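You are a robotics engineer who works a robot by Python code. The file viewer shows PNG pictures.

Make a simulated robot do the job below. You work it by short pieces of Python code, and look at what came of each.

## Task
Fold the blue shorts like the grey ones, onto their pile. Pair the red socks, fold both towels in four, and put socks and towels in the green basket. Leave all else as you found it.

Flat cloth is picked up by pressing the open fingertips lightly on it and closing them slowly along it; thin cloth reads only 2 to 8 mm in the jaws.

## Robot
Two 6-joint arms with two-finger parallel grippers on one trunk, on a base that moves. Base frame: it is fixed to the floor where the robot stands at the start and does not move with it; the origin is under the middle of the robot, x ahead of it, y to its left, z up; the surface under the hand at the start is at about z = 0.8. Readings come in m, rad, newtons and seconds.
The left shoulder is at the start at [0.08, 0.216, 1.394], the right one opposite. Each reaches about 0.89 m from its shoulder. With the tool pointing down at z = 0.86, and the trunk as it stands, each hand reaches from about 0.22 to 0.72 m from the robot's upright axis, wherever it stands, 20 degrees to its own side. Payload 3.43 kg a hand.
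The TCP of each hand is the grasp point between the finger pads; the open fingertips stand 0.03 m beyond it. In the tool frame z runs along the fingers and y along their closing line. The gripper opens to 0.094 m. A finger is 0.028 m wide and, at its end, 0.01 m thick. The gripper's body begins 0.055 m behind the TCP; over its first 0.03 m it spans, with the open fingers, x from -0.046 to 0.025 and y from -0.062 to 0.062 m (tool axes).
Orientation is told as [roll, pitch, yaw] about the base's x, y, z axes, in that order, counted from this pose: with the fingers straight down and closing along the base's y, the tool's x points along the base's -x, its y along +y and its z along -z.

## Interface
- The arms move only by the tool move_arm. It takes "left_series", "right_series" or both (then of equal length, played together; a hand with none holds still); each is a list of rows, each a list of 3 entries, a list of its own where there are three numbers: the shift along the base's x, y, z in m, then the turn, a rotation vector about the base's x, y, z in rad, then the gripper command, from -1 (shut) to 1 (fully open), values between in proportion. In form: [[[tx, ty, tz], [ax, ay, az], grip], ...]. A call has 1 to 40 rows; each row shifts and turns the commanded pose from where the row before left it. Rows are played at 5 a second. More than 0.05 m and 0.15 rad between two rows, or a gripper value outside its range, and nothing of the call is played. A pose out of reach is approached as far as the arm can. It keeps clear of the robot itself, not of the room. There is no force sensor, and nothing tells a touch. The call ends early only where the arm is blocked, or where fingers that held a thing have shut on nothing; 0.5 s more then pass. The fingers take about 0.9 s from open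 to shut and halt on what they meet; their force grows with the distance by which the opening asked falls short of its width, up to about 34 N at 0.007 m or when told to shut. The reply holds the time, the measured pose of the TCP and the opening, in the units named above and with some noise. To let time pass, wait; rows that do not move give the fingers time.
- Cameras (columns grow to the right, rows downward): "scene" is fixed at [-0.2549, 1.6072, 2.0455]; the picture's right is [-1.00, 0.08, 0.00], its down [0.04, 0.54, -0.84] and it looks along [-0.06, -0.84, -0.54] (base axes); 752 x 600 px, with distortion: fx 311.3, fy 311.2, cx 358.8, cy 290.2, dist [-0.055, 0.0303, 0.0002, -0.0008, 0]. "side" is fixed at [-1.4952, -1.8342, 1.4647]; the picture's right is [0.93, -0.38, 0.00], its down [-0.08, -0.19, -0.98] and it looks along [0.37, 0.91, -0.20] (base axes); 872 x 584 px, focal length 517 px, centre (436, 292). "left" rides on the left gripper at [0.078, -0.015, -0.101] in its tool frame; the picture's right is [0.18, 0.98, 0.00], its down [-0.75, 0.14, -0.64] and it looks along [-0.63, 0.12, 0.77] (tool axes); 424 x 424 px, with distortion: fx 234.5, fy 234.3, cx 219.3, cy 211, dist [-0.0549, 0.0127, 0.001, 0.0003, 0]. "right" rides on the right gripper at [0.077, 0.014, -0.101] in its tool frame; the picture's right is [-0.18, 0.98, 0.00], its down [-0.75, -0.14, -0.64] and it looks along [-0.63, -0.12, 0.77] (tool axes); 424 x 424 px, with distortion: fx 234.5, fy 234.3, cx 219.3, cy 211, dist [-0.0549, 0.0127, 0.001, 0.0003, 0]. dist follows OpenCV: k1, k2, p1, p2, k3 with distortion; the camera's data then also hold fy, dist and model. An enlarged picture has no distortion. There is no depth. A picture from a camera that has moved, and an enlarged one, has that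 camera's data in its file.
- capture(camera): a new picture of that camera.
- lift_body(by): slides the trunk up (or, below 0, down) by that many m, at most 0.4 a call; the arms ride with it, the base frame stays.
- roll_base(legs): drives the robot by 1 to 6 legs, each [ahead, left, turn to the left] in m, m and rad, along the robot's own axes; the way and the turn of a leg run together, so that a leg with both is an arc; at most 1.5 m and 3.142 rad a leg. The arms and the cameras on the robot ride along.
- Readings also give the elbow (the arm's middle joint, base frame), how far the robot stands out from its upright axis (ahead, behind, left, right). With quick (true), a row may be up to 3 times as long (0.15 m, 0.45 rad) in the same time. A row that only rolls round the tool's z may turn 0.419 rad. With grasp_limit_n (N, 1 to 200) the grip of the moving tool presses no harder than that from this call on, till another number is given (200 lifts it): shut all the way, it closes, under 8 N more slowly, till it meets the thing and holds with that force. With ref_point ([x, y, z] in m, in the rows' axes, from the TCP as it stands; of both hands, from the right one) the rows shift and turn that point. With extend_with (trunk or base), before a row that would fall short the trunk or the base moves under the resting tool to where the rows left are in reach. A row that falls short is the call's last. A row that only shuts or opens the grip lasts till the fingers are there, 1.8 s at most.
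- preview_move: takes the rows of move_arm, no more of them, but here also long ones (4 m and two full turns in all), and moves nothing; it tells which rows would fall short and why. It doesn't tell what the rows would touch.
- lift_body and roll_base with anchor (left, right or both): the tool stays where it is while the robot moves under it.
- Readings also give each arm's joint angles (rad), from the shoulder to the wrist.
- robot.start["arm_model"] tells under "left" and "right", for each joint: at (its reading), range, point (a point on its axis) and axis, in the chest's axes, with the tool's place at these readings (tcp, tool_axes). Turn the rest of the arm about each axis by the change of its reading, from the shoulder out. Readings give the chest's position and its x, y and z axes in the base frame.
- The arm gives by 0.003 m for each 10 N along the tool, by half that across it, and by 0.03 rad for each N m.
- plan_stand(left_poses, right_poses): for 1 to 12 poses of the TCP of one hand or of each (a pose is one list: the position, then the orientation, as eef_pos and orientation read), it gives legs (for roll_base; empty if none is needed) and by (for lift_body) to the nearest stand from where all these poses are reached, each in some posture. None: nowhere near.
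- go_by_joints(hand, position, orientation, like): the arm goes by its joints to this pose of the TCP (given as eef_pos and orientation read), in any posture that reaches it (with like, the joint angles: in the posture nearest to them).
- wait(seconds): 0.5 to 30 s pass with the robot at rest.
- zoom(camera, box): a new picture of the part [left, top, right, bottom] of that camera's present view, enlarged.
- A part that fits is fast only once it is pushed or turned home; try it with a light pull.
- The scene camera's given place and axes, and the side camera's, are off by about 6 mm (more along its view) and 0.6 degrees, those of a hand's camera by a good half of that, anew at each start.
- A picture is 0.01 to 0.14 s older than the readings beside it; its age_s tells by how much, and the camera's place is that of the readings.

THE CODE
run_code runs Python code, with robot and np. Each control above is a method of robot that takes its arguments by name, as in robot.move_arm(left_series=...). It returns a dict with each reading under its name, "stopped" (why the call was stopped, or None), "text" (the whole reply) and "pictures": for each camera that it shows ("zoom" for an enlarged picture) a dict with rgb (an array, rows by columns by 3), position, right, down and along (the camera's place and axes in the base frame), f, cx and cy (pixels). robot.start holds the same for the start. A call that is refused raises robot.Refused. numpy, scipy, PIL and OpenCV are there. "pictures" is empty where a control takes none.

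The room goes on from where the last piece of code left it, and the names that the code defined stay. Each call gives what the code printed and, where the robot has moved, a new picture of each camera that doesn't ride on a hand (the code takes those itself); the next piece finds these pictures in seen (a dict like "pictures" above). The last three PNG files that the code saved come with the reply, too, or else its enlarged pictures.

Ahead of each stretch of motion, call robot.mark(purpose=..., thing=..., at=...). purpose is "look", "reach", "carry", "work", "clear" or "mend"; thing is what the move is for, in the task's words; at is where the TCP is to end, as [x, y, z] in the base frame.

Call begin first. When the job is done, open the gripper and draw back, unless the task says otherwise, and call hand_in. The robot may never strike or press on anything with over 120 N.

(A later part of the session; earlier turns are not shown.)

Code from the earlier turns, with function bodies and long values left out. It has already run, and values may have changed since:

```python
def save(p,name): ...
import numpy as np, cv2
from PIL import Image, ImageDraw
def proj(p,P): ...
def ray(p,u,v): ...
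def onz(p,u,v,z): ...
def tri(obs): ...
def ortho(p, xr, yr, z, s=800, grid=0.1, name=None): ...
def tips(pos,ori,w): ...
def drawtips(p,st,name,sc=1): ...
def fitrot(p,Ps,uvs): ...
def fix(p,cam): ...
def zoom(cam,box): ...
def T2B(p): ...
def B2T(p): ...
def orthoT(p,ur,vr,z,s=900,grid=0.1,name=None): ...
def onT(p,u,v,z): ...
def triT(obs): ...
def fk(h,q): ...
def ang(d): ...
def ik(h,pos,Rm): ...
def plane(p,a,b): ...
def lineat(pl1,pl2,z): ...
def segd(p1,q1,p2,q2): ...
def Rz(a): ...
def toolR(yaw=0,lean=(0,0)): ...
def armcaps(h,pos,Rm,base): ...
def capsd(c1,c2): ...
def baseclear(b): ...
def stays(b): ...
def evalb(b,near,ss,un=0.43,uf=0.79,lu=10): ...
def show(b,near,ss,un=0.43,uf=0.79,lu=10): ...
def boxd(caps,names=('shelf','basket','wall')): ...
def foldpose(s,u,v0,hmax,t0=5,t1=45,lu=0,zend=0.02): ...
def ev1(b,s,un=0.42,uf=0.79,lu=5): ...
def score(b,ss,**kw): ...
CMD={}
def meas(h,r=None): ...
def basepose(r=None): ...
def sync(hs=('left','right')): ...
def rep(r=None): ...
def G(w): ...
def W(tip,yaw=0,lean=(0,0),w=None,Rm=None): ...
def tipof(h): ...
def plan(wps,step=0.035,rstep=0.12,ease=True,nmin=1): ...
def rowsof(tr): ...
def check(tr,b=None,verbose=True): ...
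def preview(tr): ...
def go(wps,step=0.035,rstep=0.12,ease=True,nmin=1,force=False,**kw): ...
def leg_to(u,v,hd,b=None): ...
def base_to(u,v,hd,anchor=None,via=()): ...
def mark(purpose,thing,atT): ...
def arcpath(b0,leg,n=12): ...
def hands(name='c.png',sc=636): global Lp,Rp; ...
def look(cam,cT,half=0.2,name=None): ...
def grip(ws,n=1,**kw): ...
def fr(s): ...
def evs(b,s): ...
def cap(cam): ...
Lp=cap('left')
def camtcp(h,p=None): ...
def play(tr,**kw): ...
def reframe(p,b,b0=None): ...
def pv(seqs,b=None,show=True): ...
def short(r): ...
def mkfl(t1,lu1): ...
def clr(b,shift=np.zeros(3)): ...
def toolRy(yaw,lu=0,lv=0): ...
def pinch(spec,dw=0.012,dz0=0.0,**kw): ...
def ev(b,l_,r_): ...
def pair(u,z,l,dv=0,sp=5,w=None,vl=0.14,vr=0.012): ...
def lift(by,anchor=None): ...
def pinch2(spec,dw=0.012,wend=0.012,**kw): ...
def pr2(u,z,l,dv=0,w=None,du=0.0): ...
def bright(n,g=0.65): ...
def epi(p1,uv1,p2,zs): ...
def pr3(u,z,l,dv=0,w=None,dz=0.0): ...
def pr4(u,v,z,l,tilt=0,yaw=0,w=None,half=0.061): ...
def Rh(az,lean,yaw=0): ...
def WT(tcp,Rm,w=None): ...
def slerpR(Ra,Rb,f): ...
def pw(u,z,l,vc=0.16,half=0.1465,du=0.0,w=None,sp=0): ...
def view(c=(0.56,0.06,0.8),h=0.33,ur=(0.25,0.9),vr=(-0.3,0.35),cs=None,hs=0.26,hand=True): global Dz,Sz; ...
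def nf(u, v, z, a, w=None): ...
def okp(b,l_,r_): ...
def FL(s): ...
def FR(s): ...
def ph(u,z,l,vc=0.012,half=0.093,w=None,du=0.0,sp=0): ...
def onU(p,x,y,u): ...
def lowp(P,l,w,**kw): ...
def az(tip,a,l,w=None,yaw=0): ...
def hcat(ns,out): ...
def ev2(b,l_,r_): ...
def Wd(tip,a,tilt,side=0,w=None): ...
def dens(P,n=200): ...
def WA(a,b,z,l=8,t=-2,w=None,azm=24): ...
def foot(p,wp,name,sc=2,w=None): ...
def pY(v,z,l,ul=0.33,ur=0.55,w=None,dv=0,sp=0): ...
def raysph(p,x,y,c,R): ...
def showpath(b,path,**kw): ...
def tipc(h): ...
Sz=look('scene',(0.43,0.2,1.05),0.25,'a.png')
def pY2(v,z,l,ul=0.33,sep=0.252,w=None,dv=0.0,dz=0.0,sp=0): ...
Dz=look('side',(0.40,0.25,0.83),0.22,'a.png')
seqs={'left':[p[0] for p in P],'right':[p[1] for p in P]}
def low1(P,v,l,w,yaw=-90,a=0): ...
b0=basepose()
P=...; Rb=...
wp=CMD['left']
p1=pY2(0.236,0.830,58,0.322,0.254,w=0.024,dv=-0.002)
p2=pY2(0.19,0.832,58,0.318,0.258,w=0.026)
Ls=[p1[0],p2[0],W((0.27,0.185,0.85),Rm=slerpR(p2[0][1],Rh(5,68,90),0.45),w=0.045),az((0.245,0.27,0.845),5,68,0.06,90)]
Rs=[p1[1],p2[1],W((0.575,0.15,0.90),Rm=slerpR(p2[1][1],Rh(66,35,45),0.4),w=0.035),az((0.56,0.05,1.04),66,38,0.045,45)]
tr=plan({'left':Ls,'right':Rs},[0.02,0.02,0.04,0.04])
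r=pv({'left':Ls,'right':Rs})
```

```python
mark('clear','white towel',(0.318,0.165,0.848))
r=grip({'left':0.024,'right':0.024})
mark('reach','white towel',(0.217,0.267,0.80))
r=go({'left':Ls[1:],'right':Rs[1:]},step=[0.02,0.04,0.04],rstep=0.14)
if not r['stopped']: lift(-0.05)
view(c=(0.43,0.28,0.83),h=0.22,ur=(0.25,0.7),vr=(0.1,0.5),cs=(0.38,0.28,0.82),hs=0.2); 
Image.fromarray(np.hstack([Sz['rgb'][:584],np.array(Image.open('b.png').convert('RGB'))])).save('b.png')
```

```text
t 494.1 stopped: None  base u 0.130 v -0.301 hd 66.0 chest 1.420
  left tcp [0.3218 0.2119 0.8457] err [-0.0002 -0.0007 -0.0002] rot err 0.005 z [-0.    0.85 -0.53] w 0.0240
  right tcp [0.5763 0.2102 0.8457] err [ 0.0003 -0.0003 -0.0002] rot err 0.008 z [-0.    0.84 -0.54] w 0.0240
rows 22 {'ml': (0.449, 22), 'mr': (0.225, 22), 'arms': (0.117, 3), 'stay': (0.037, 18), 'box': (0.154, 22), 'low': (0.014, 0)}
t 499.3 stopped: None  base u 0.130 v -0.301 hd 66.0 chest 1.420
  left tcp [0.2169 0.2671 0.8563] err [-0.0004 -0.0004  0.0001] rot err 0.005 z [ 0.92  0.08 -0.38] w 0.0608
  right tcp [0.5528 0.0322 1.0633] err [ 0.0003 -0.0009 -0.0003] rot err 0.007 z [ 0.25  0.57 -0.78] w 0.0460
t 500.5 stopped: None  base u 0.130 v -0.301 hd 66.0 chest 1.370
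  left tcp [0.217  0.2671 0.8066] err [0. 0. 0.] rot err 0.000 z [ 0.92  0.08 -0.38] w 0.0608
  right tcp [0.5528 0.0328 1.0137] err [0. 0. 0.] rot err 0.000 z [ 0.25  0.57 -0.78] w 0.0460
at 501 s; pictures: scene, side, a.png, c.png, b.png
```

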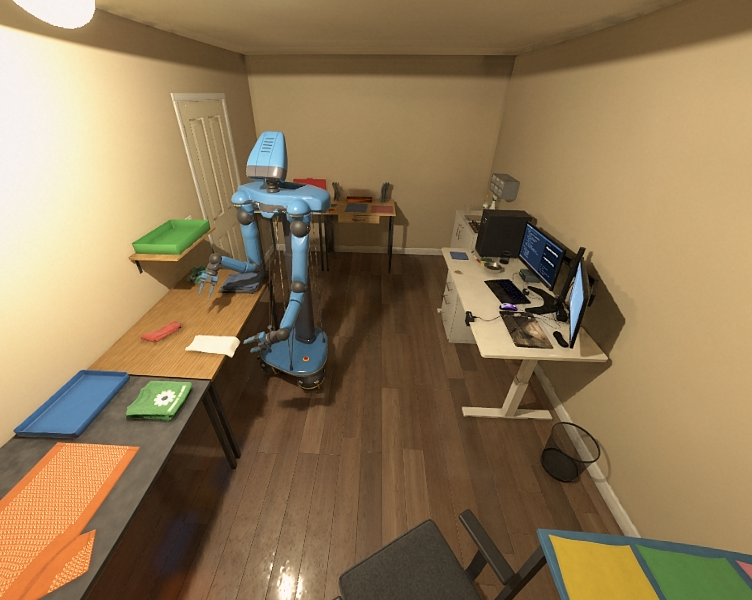

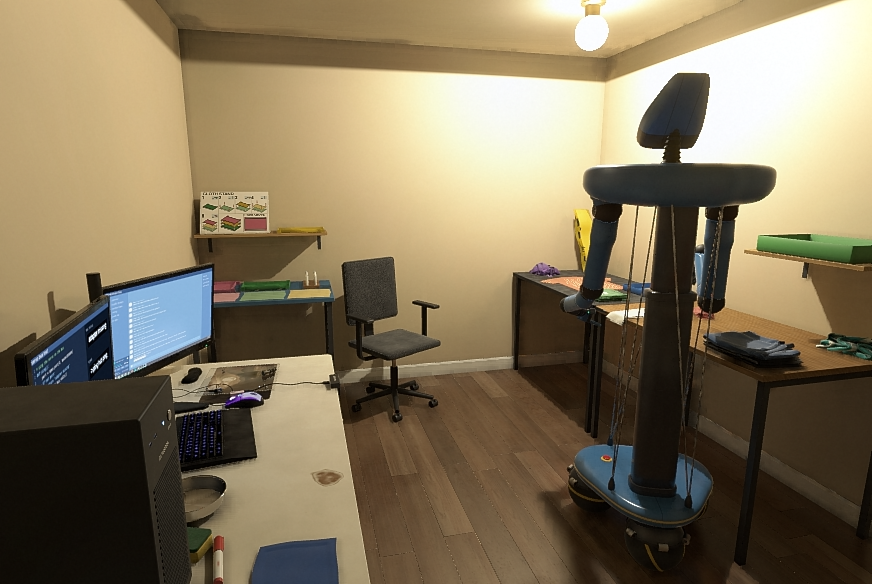

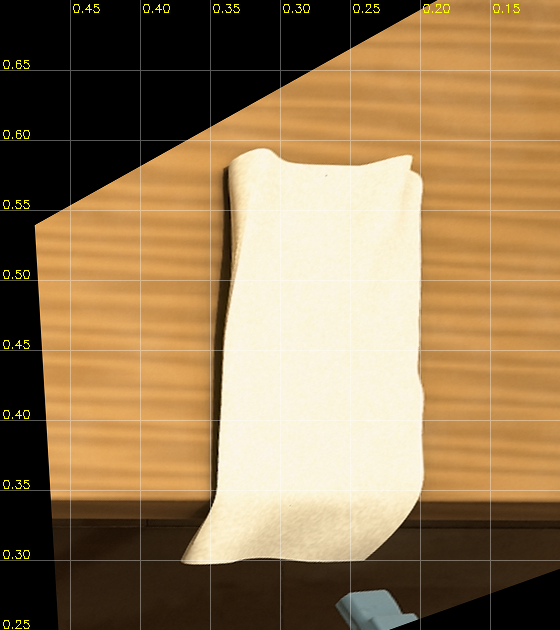

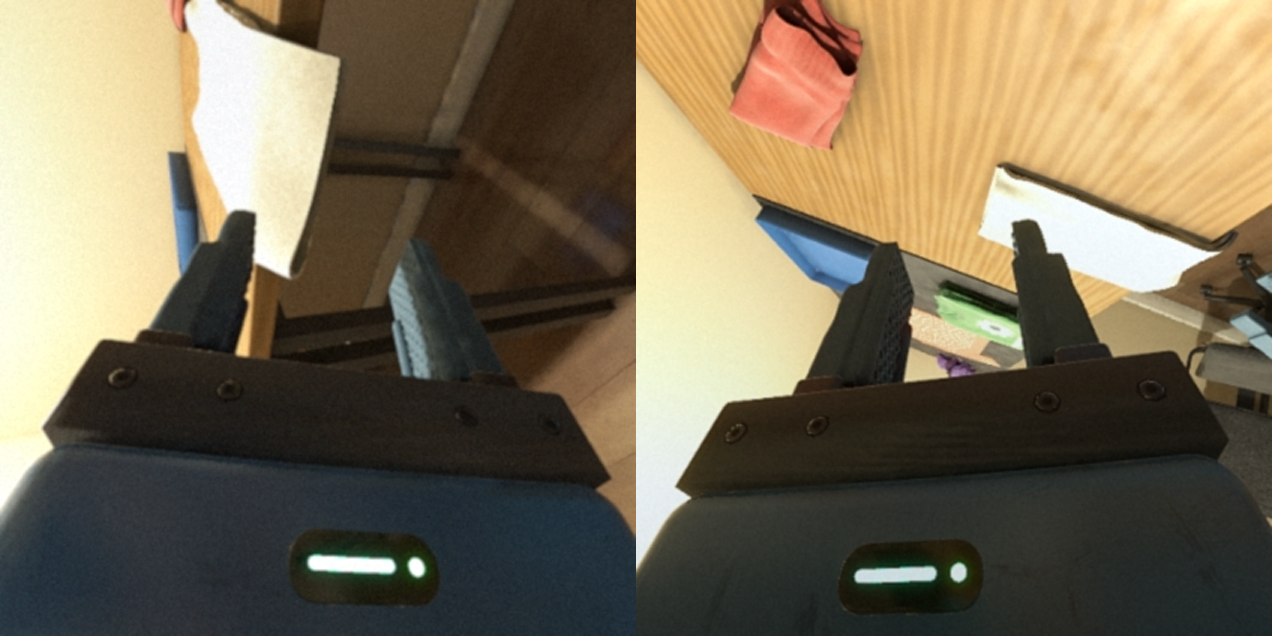

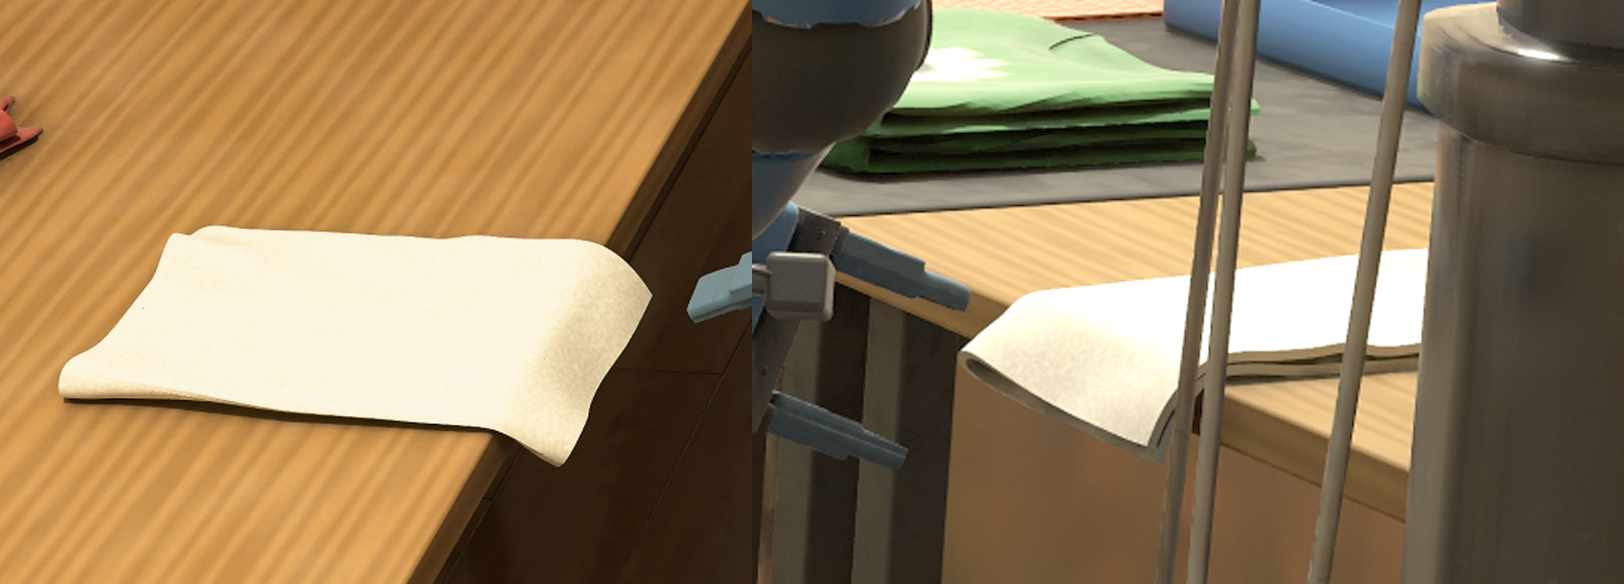

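```python
print(triT([(Lp,340/1.5,58/1.5),(Sz,652,295),(Dz,1147-752,445)]))
print(triT([(Lp,290/1.5,277/1.5),(Sz,563,466),(Dz,958-752,355)]))
print(triT([(Lp,325/1.5,170/1.5),(Dz,1055-752,412)]))
Lz1=zoom('left',[100,0,300,200]); Image.fromarray(cv2.resize(Lz1['rgb'],(848,848),interpolation=cv2.INTER_CUBIC)).save('a.png')
Rz1=zoom('right',[210,80,310,180]); Image.fromarray(cv2.resize(Rz1['rgb'],(848,848),interpolation=cv2.INTER_CUBIC)).save('b.png'); bright('b.png',1.5)
```

```text
(array([0.317 , 0.2083, 0.7742]), array([0.0023, 0.0017, 0.0019]))
(array([0.3146, 0.3436, 0.7783]), array([0.0048, 0.003 , 0.0036]))
(array([0.2997, 0.2526, 0.7786]), array([0.0008, 0.0008]))
at 501 s; pictures: a.png, b.png
```

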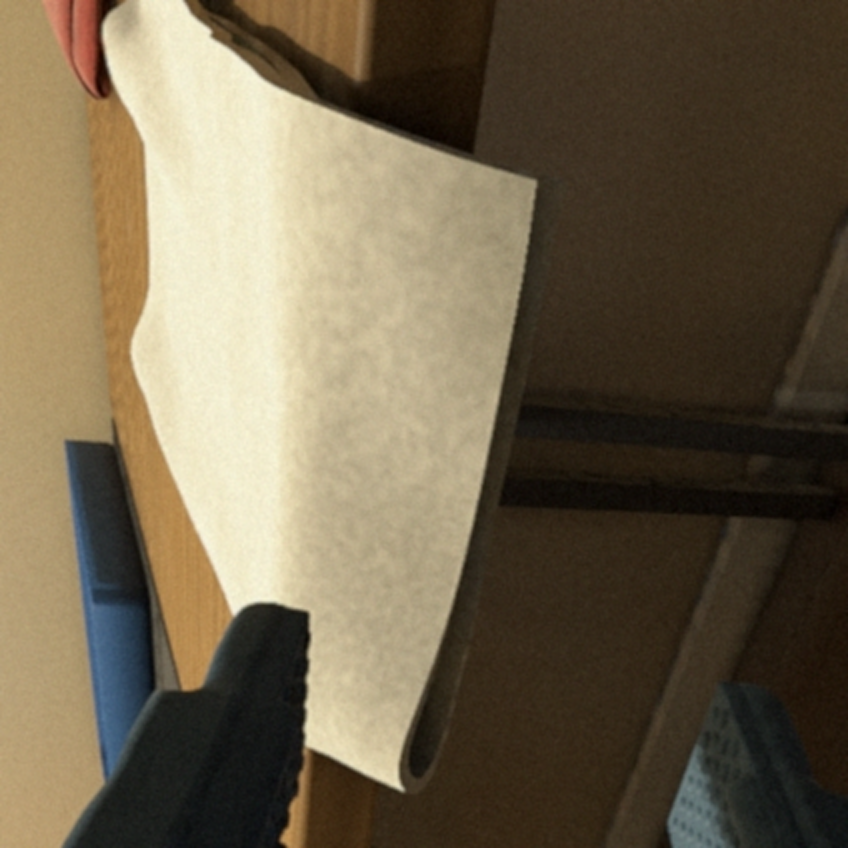

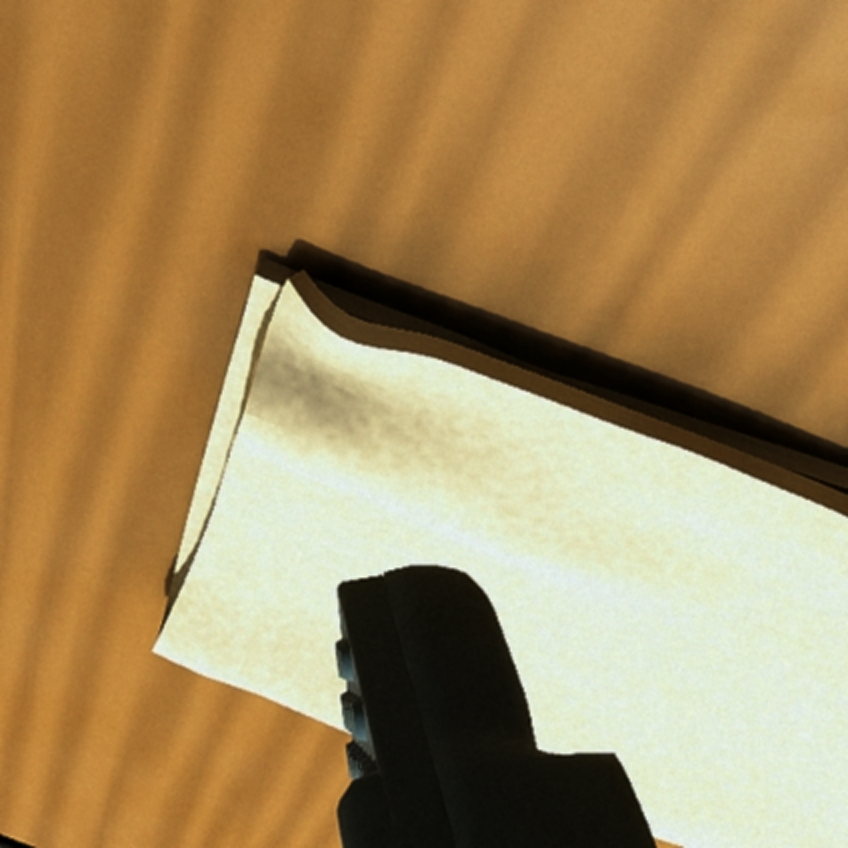

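```python
vc=0.275
Ls=[low1((0.285,0.752),vc,75,0.076,90),low1((0.334,0.755),vc,75,0.076,90),low1((0.334,0.764),vc,75,0.07,90),low1((0.325,0.778),vc,75,0.055,90),low1((0.328,0.795),vc,75,0.038,90),low1((0.339,0.807),vc,75,0.024,90)]
r=pv({'left':Ls})
if not short(r):
    mark('reach','white towel',(0.313,vc,0.826))
    r=go({'left':Ls},step=[0.025,0.018,0.01,0.01,0.01,0.01])
hands(); Dz=look('side',(0.33,0.275,0.81),0.12,'a.png'); Sz=look('scene',(0.38,0.275,0.81),0.15,'b.png')
```

```text
every row is in reach
rows 10 {'ml': (-1.0, 5), 'mr': (0.223, 0), 'arms': (0.307, 0), 'stay': (0.038, 10), 'box': (0.161, 10), 'low': (0.071, 6)}
Traceback (most recent call last):
  File "code194", line 6, in <module>
    r=go({'left':Ls},step=[0.025,0.018,0.01,0.01,0.01,0.01])
  File "code21", line 90, in go
    raise RuntimeError('not played')
RuntimeError: not played
at 501 s; pictures: scene, side
```

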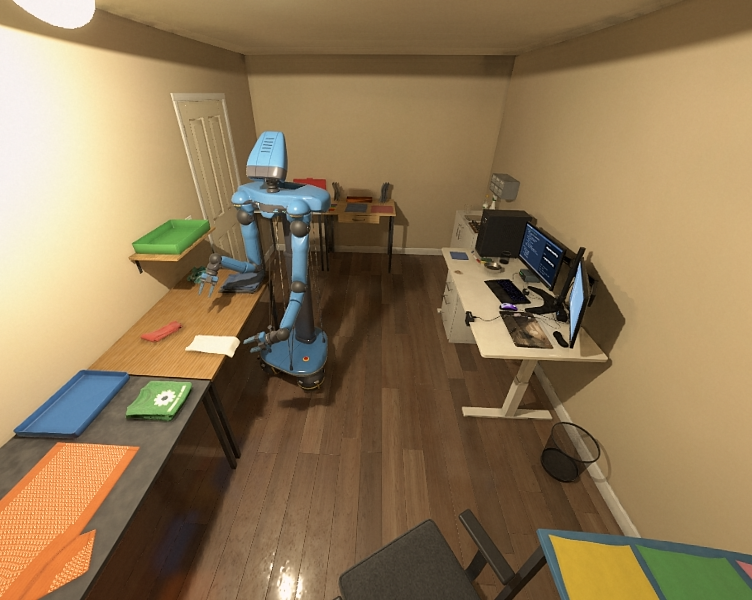

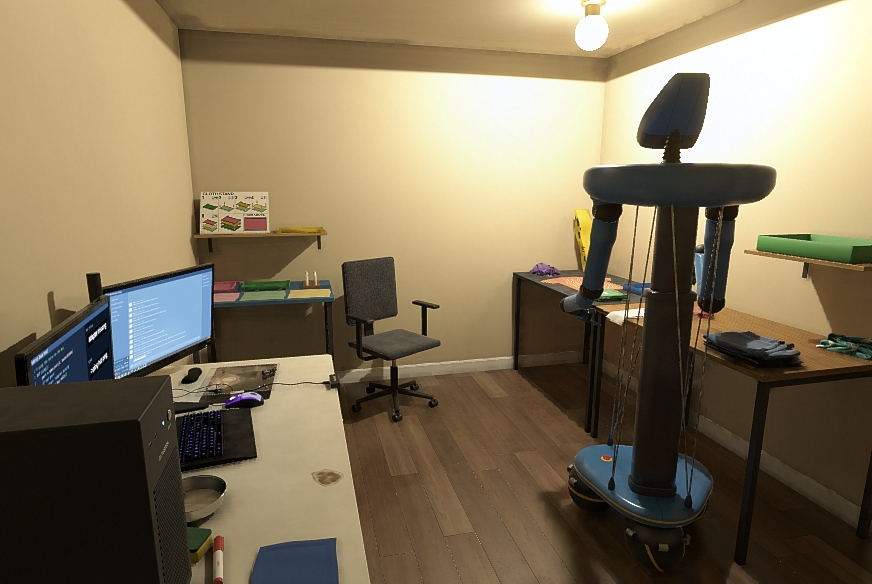

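```python
lc=72
Ls=[low1(P,vc,lc,w,90,3) for P,w in [((0.285,0.752),0.078),((0.333,0.754),0.078),((0.333,0.763),0.07),((0.324,0.777),0.055),((0.327,0.794),0.038),((0.339,0.807),0.024)]]
r=go({'left':Ls},step=[0.025,0.016,0.008,0.008,0.008,0.008])
hands(); Dz=look('side',(0.33,0.275,0.81),0.12,'a.png'); Sz=look('scene',(0.38,0.275,0.81),0.15,'b.png')
```

```text
rows 12 {'ml': (0.139, 6), 'mr': (0.223, 0), 'arms': (0.307, 0), 'stay': (0.038, 12), 'box': (0.161, 12), 'low': (0.068, 6)}
t 503.5 stopped: None  base u 0.130 v -0.301 hd 66.0 chest 1.370
  left tcp [0.314  0.2738 0.8274] err [-0.0002  0.0001 -0.0003] rot err 0.009 z [ 0.95  0.05 -0.3 ] w 0.0240
  right tcp [0.5525 0.0325 1.0129] err [-0.0004 -0.0003 -0.0008] rot err 0.002 z [ 0.25  0.57 -0.79] w 0.0460
at 504 s; pictures: scene, side, c.png, a.png, b.png
```

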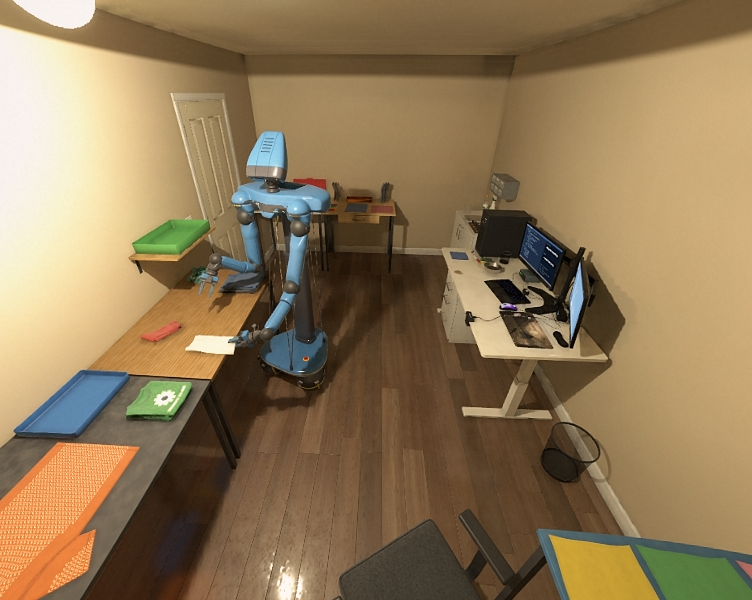

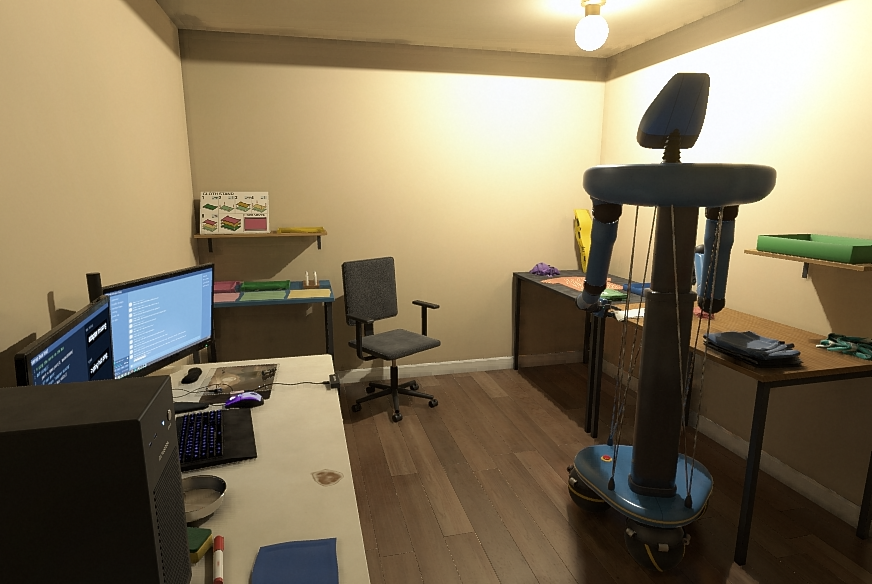

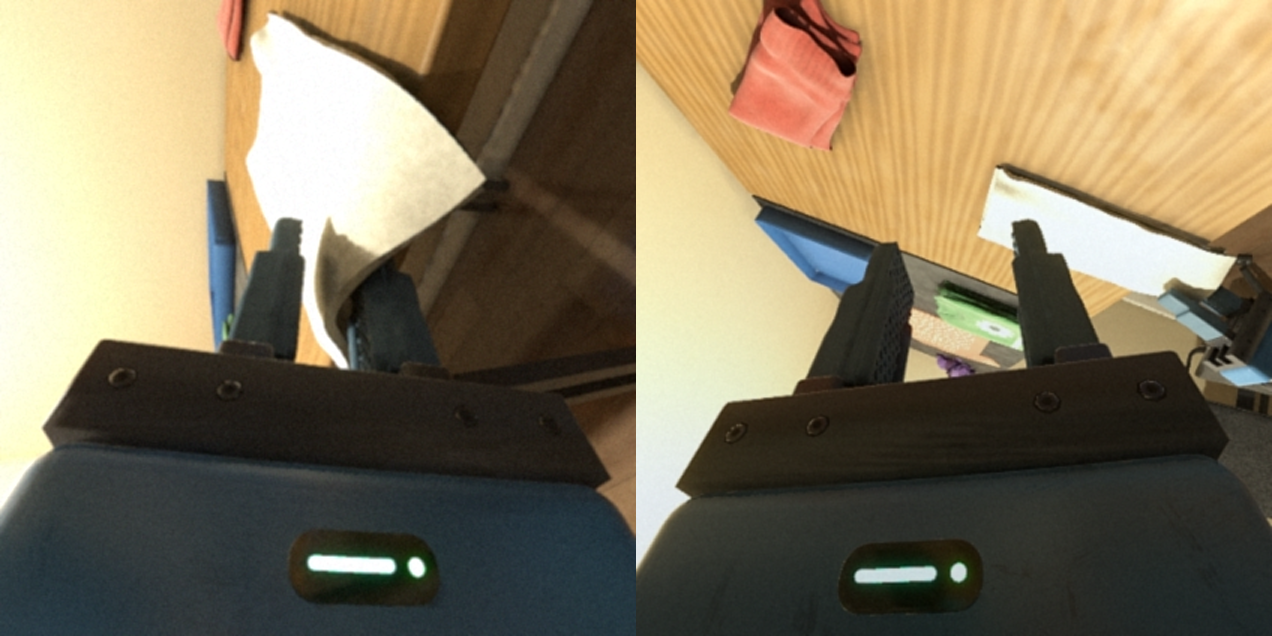

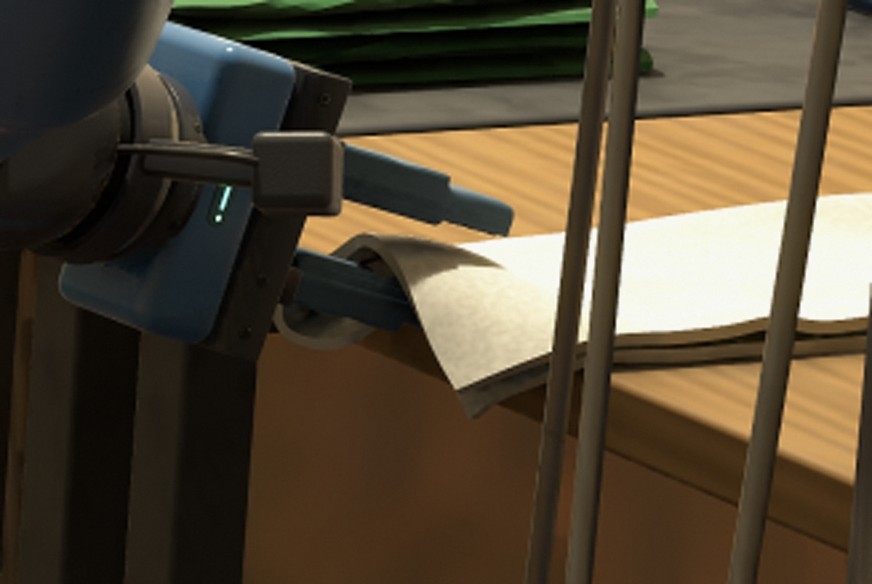

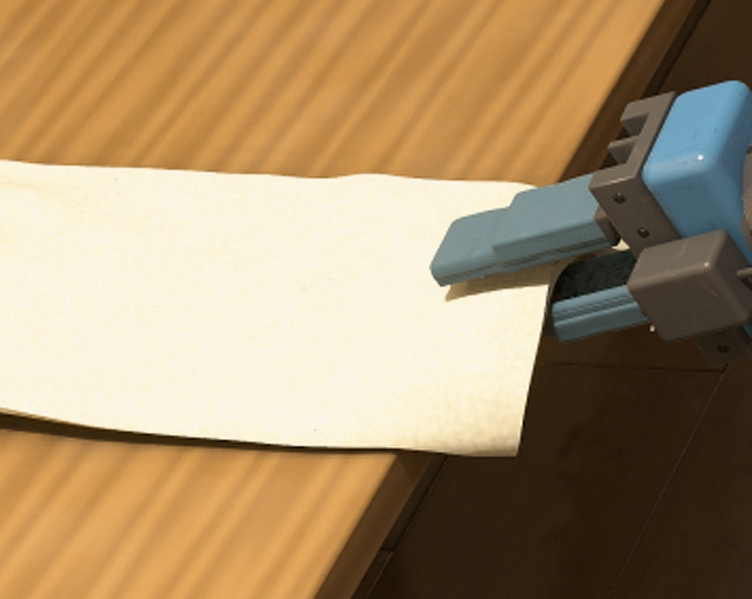

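```python
def arcposes(u,v,hd,ch=None,n=8):
    b0=basepose(); lg=leg_to(u,v,hd,b=b0); out=[]
    for f in np.linspace(0,1,n+1):
        th=lg[2]*f
        d=np.array(lg[:2])*f if abs(lg[2])<1e-4 else np.array([[np.sin(th),-(1-np.cos(th))],[1-np.cos(th),np.sin(th)]])@np.array(lg[:2])/lg[2]
        p=np.array(b0[:2])+Rz(b0[2])[:2,:2]@d; out.append((p[0],p[1],b0[2]+th,ch or b0[3]))
    return out
def ride(wp,b,b0=None):
    b0=b0 or basepose(); Rr=Rz(b[2]-b0[2])
    return (Rr@(wp[0]-np.array([b0[0],b0[1],b0[3]]))+np.array([b[0],b[1],b[3]]),Rr@wp[1],wp[2])
hang=az((0.42,0.16,1.065),8,55,None,90)
for b in arcposes(-0.15,-0.24,0): print(np.round(b,2),round(baseclear(b),3),ev2(b,hang,ride(CMD['right'],b)))
b=(-0.15,-0.24,0,1.37)
for u,z,l in [(0.32,1.06,55),(0.32,1.0,45),(0.42,0.96,35),(0.50,0.905,30),(0.41,0.915,45),(0.365,0.88,58),(0.345,0.84,68),(0.28,0.845,68)]:
    print(u,z,l,ev2(b,az((u,-0.06,z),0,l,None,90),ride(CMD['right'],b)))
```

```text
[ 0.13 -0.3   1.15  1.37] 0.05 {'m': (0.51, 0.22), 'arms': 0.131, 'stay': (0.14, 0.038), 'box': (0.39, 0.161), 'low': (0.258, 0.069)}
[ 0.09 -0.31  1.01  1.37] 0.084 {'m': (0.51, 0.22), 'arms': 0.175, 'stay': (0.151, 0.038), 'box': (0.39, 0.144), 'low': (0.258, 0.072)}
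[ 0.06 -0.32  0.86  1.37] 0.11 {'m': (0.51, 0.22), 'arms': 0.216, 'stay': (0.161, 0.038), 'box': (0.39, 0.152), 'low': (0.258, 0.09)}
[ 0.02 -0.32  0.72  1.37] 0.107 {'m': (0.5, 0.22), 'arms': 0.259, 'stay': (0.169, 0.038), 'box': (0.39, 0.17), 'low': (0.258, 0.121)}
[-0.02 -0.31  0.58  1.37] 0.122 {'m': (0.48, 0.22), 'arms': 0.304, 'stay': (0.177, 0.038), 'box': (0.39, 0.198), 'low': (0.258, 0.148)}
[-0.06 -0.3   0.43  1.37] 0.152 {'m': (0.46, 0.22), 'arms': 0.307, 'stay': (0.183, 0.038), 'box': (0.39, 0.236), 'low': (0.258, 0.148)}
[-0.09 -0.29  0.29  1.37] 0.193 {'m': (0.44, 0.22), 'arms': 0.307, 'stay': (0.187, 0.038), 'box': (0.39, 0.283), 'low': (0.258, 0.148)}
[-0.12 -0.26  0.14  1.37] 0.241 {'m': (0.41, 0.22), 'arms': 0.307, 'stay': (0.189, 0.038), 'box': (0.39, 0.339), 'low': (0.258, 0.151)}
[-0.15 -0.24  0.    1.37] 0.292 {'m': (0.37, 0.22), 'arms': 0.307, 'stay': (0.189, 0.038), 'box': (0.39, 0.401), 'low': (0.258, 0.168)}
0.32 1.06 55 {'m': (-0.0, 0.22), 'arms': 0.268, 'stay': (0.157, 0.038), 'box': (0.419, 0.401), 'low': (0.281, 0.169)}
0.32 1.0 45 {'m': (0.12, 0.22), 'arms': 0.258, 'stay': (0.152, 0.038), 'box': (0.434, 0.401), 'low': (0.242, 0.169)}
0.42 0.96 35 {'m': (0.48, 0.22), 'arms': 0.269, 'stay': (0.148, 0.038), 'box': (0.322, 0.401), 'low': (0.188, 0.169)}
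0.5 0.905 30 {'m': (0.61, 0.22), 'arms': 0.306, 'stay': (0.185, 0.038), 'box': (0.256, 0.401), 'low': (0.14, 0.169)}
0.41 0.915 45 {'m': (0.55, 0.22), 'arms': 0.265, 'stay': (0.14, 0.038), 'box': (0.365, 0.401), 'low': (0.13, 0.169)}
0.365 0.88 58 {'m': (0.59, 0.22), 'arms': 0.271, 'stay': (0.152, 0.038), 'box': (0.445, 0.401), 'low': (0.101, 0.169)}
0.345 0.84 68 {'m': (0.7, 0.22), 'arms': 0.294, 'stay': (0.144, 0.038), 'box': (0.492, 0.401), 'low': (0.085, 0.169)}
0.28 0.845 68 {'m': (0.34, 0.22), 'arms': 0.304, 'stay': (0.138, 0.038), 'box': (0.542, 0.401), 'low': (0.147, 0.169)}
at 504 s; pictures: none, as the robot has not moved
```

```python
r=grip({'left':0.0})
if r['left_grip_width']>0.002:
    mark('carry','white towel',(0.396,0.157,1.082))
    r=go({'left':[az((0.352,0.274,0.85),3,68,None,90),az((0.385,0.26,0.93),4,60,None,90),az((0.42,0.215,1.01),6,55,None,90),hang]},step=0.03)
hands(); Dz=look('side',(0.42,0.16,0.95),0.25,'a.png'); Sz=look('scene',(0.42,0.16,0.95),0.22,'b.png')
```

```text
t 504.5 stopped: None  base u 0.130 v -0.301 hd 66.0 chest 1.370
  left tcp [0.3139 0.2739 0.8269] err [-0.0003  0.0002 -0.0008] rot err 0.010 z [ 0.95  0.05 -0.31] w 0.0072
  right tcp [0.5525 0.0325 1.0129] err [-0.0004 -0.0003 -0.0008] rot err 0.002 z [ 0.25  0.57 -0.79] w 0.0460
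rows 12 {'ml': (0.311, 0), 'mr': (0.223, 0), 'arms': (0.131, 12), 'stay': (0.038, 12), 'box': (0.161, 12), 'low': (0.078, 0)}
t 507.5 stopped: None  base u 0.130 v -0.301 hd 66.0 chest 1.370
  left tcp [0.395  0.1563 1.0823] err [-0.0007 -0.0002  0.0001] rot err 0.005 z [ 0.81  0.11 -0.57] w 0.0072
  right tcp [0.5524 0.0325 1.0129] err [-0.0005 -0.0003 -0.0008] rot err 0.002 z [ 0.25  0.57 -0.79] w 0.0460
at 511 s; pictures: scene, side, c.png, a.png, b.png
```

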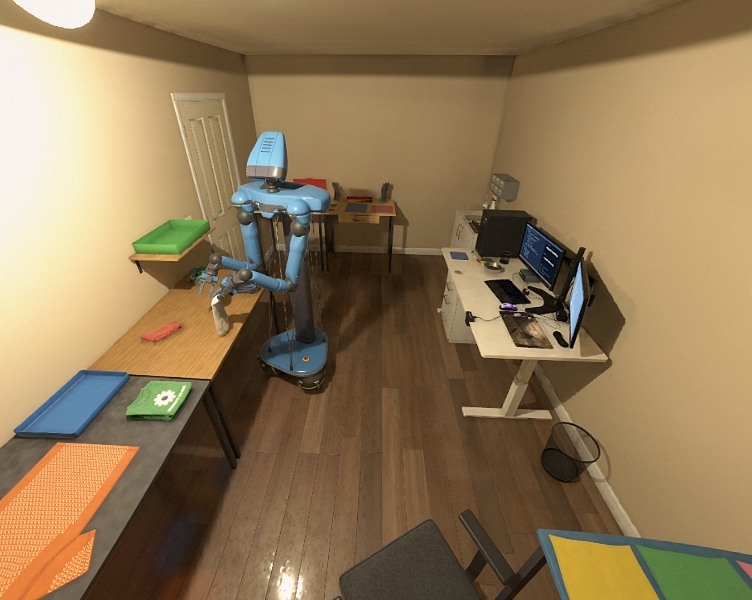

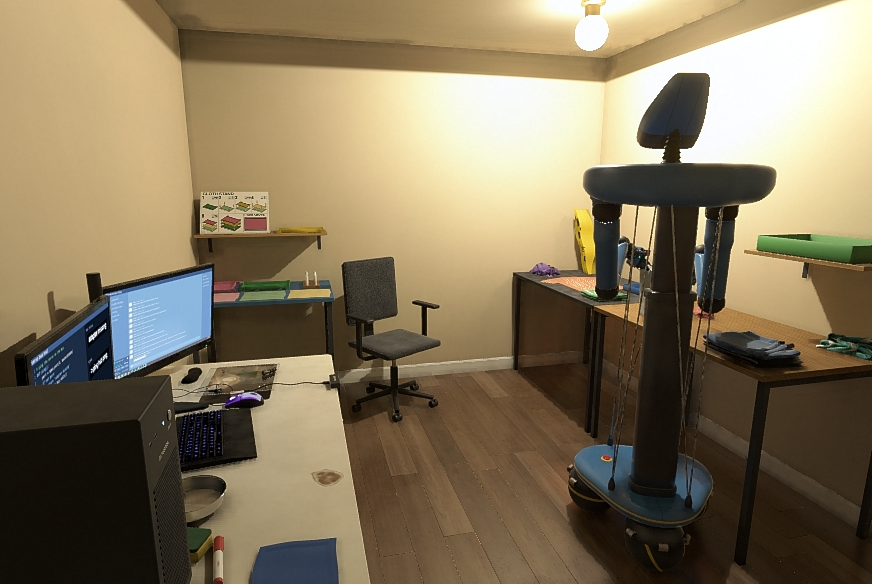

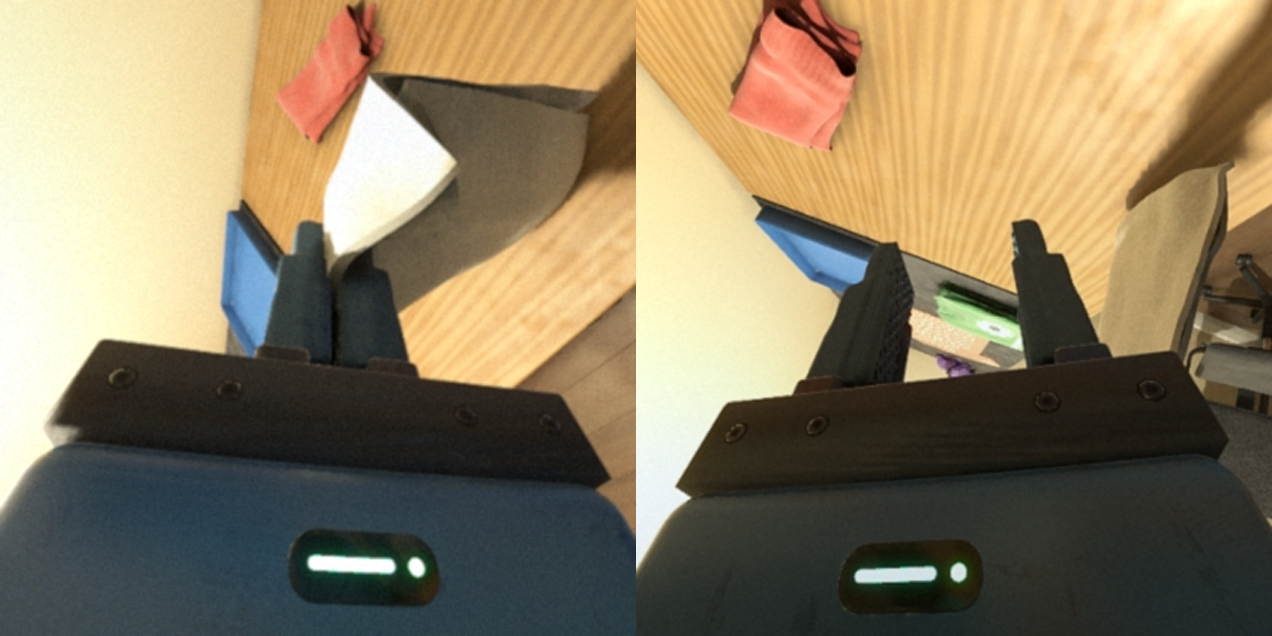

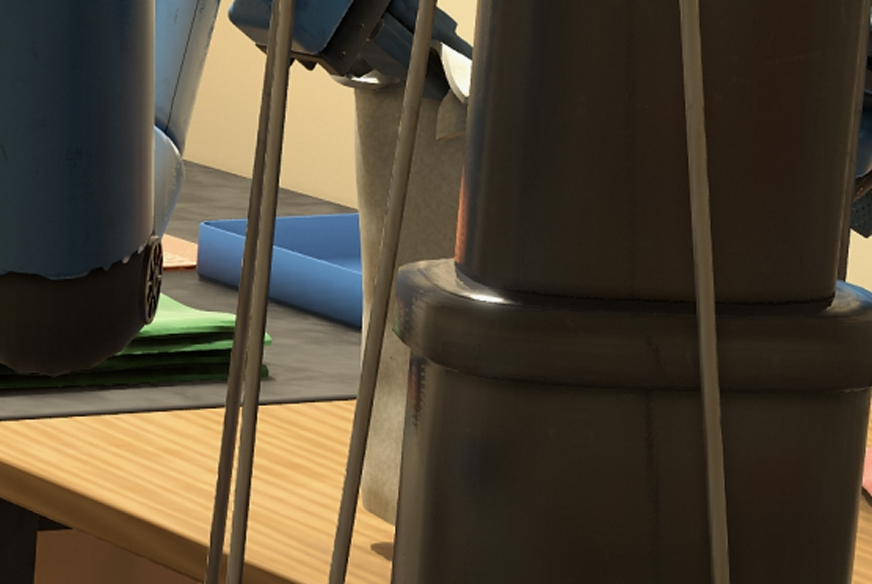

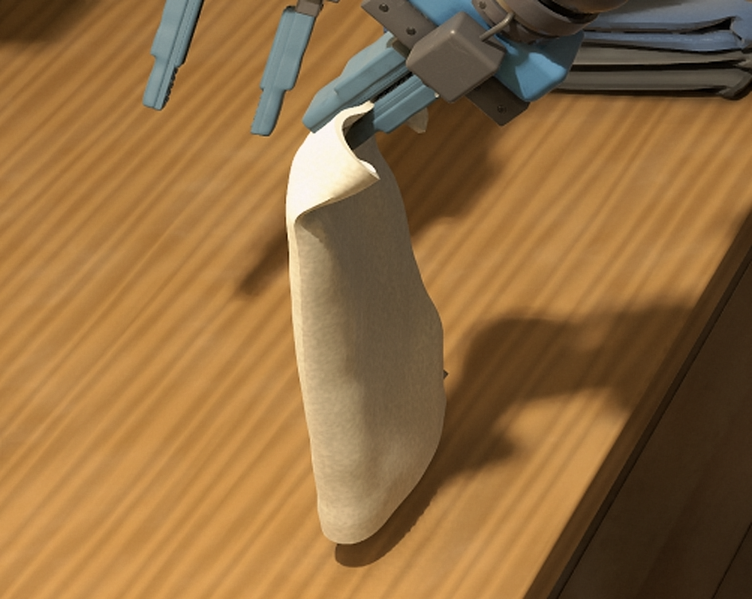

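```python
r=base_to(-0.20,-0.24,0,anchor='left')
hands(); Dz=look('side',(0.42,0.16,0.95),0.25,'a.png'); Sz=look('scene',(0.42,0.16,0.95),0.22,'b.png')
```

```text
t 523.4 stopped: None  base u -0.198 v -0.238 hd 0.6 chest 1.370
  left tcp [0.395  0.161  1.0822] err [0. 0. 0.] rot err 0.000 z [ 0.81  0.12 -0.58] w 0.0072
  right tcp [ 0.2806 -0.4852  1.0128] err [0. 0. 0.] rot err 0.000 z [ 0.62  0.01 -0.79] w 0.0460
at 525 s; pictures: scene, side, c.png, a.png, b.png
```

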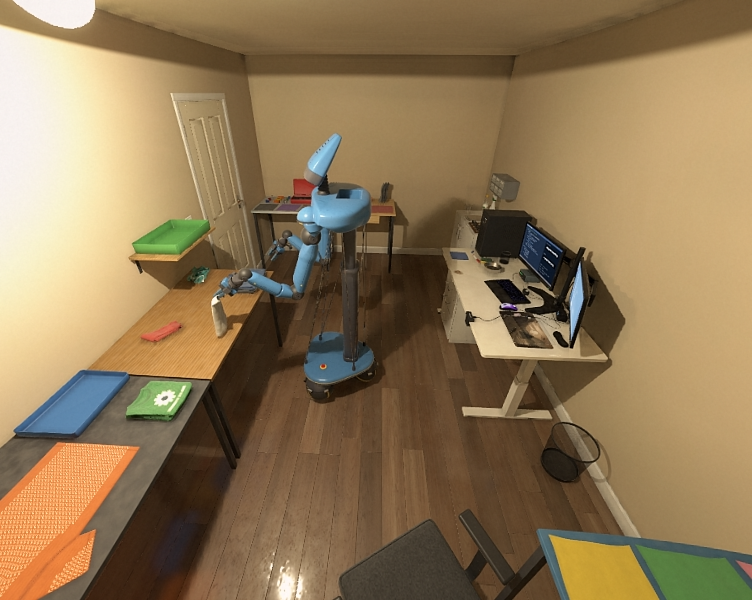

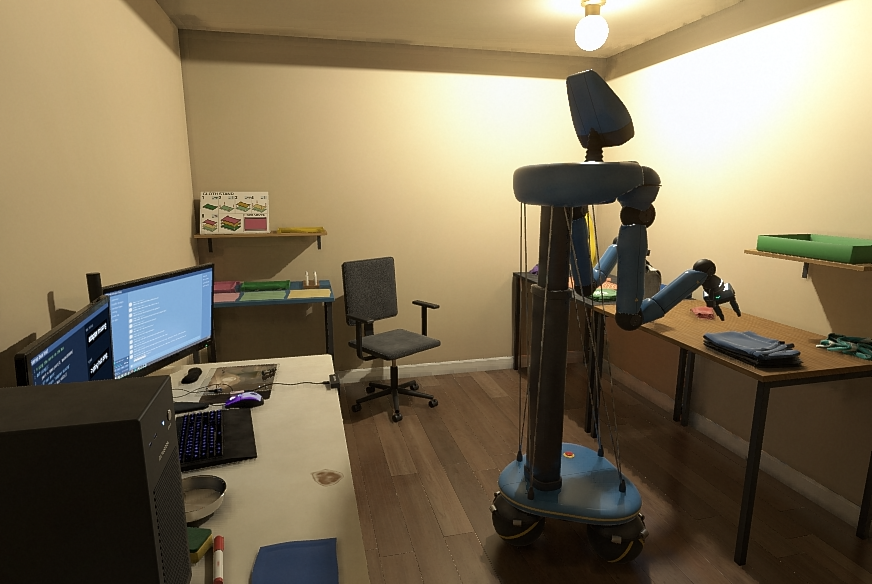

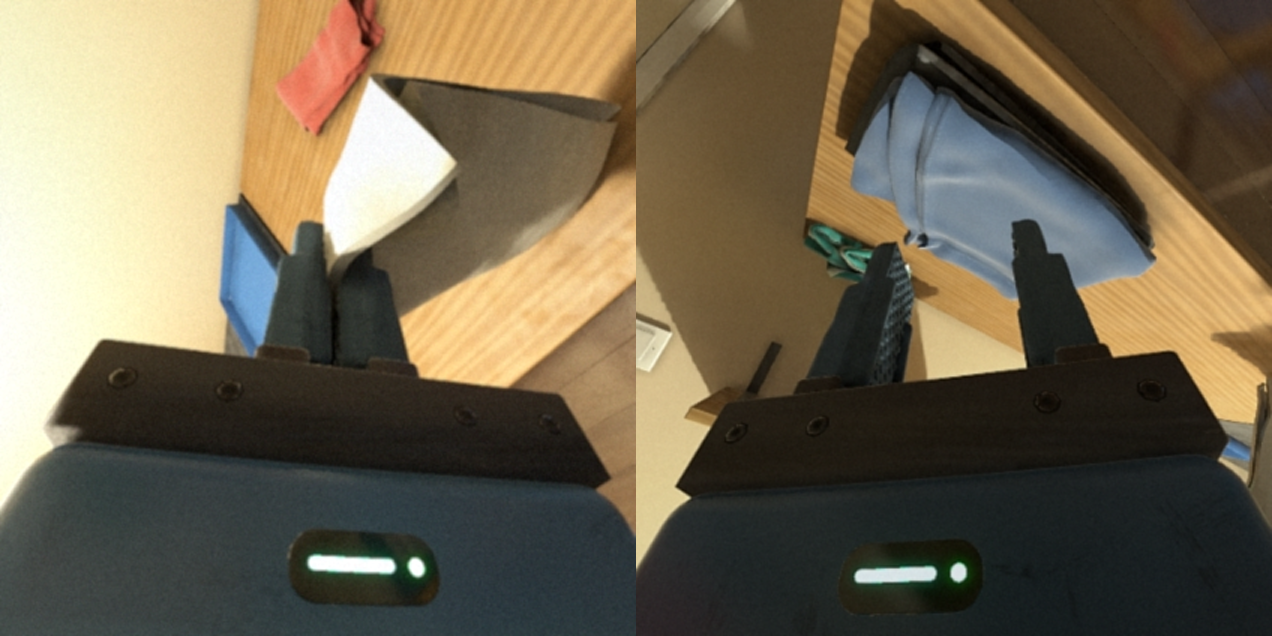

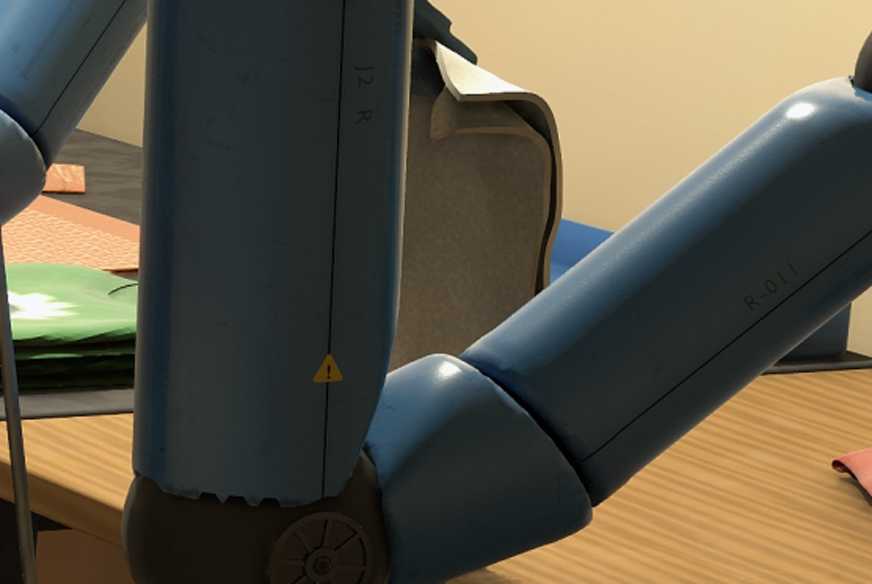

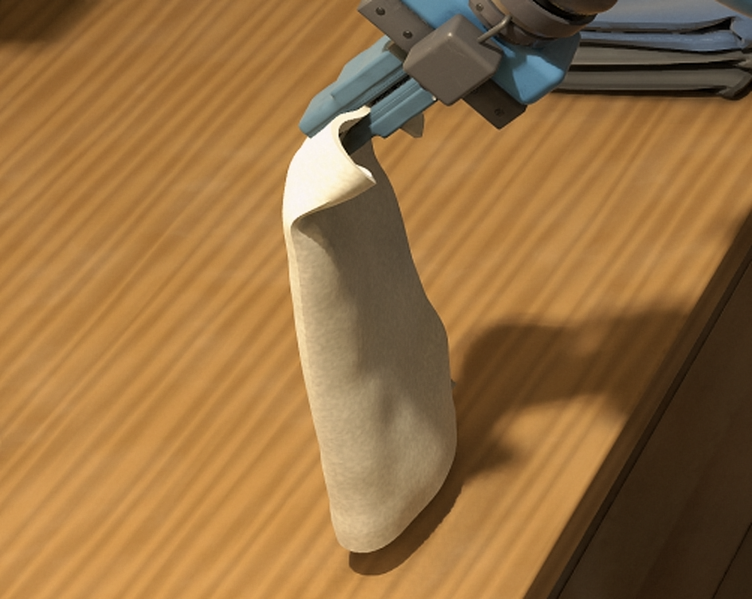

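```python
vp=-0.06
Ls=[az((0.355,0.03,1.065),3,55,None,90),az((0.315,vp+0.005,1.05),0,52,None,90),az((0.315,vp,1.008),0,46,None,90),az((0.39,vp,0.965),0,38,None,90),az((0.455,vp,0.925),0,33,None,90)]
r=pv({'left':Ls})
mark('work','white towel',(0.44,vp,0.95))
if not short(r): r=go({'left':Ls},step=[0.03,0.025,0.018,0.02,0.02])
hands(); Dz=look('side',(0.40,vp,0.85),0.18,'a.png'); Sz=look('scene',(0.40,vp,0.85),0.17,'b.png')
```

```text
every row is in reach
rows 21 {'ml': (0.126, 9), 'mr': (0.224, 21), 'arms': (0.254, 12), 'stay': (0.038, 21), 'box': (0.295, 21), 'low': (0.155, 21)}
t 529.9 stopped: None  base u -0.198 v -0.238 hd 0.7 chest 1.370
  left tcp [ 0.4379 -0.0602  0.9499] err [-0.0007 -0.0002 -0.0003] rot err 0.005 z [ 0.54  0.   -0.84] w 0.0072
  right tcp [ 0.2807 -0.4848  1.0129] err [0.0001 0.0004 0.0001] rot err 0.000 z [ 0.62  0.01 -0.79] w 0.0460
at 531 s; pictures: scene, side, c.png, a.png, b.png
```

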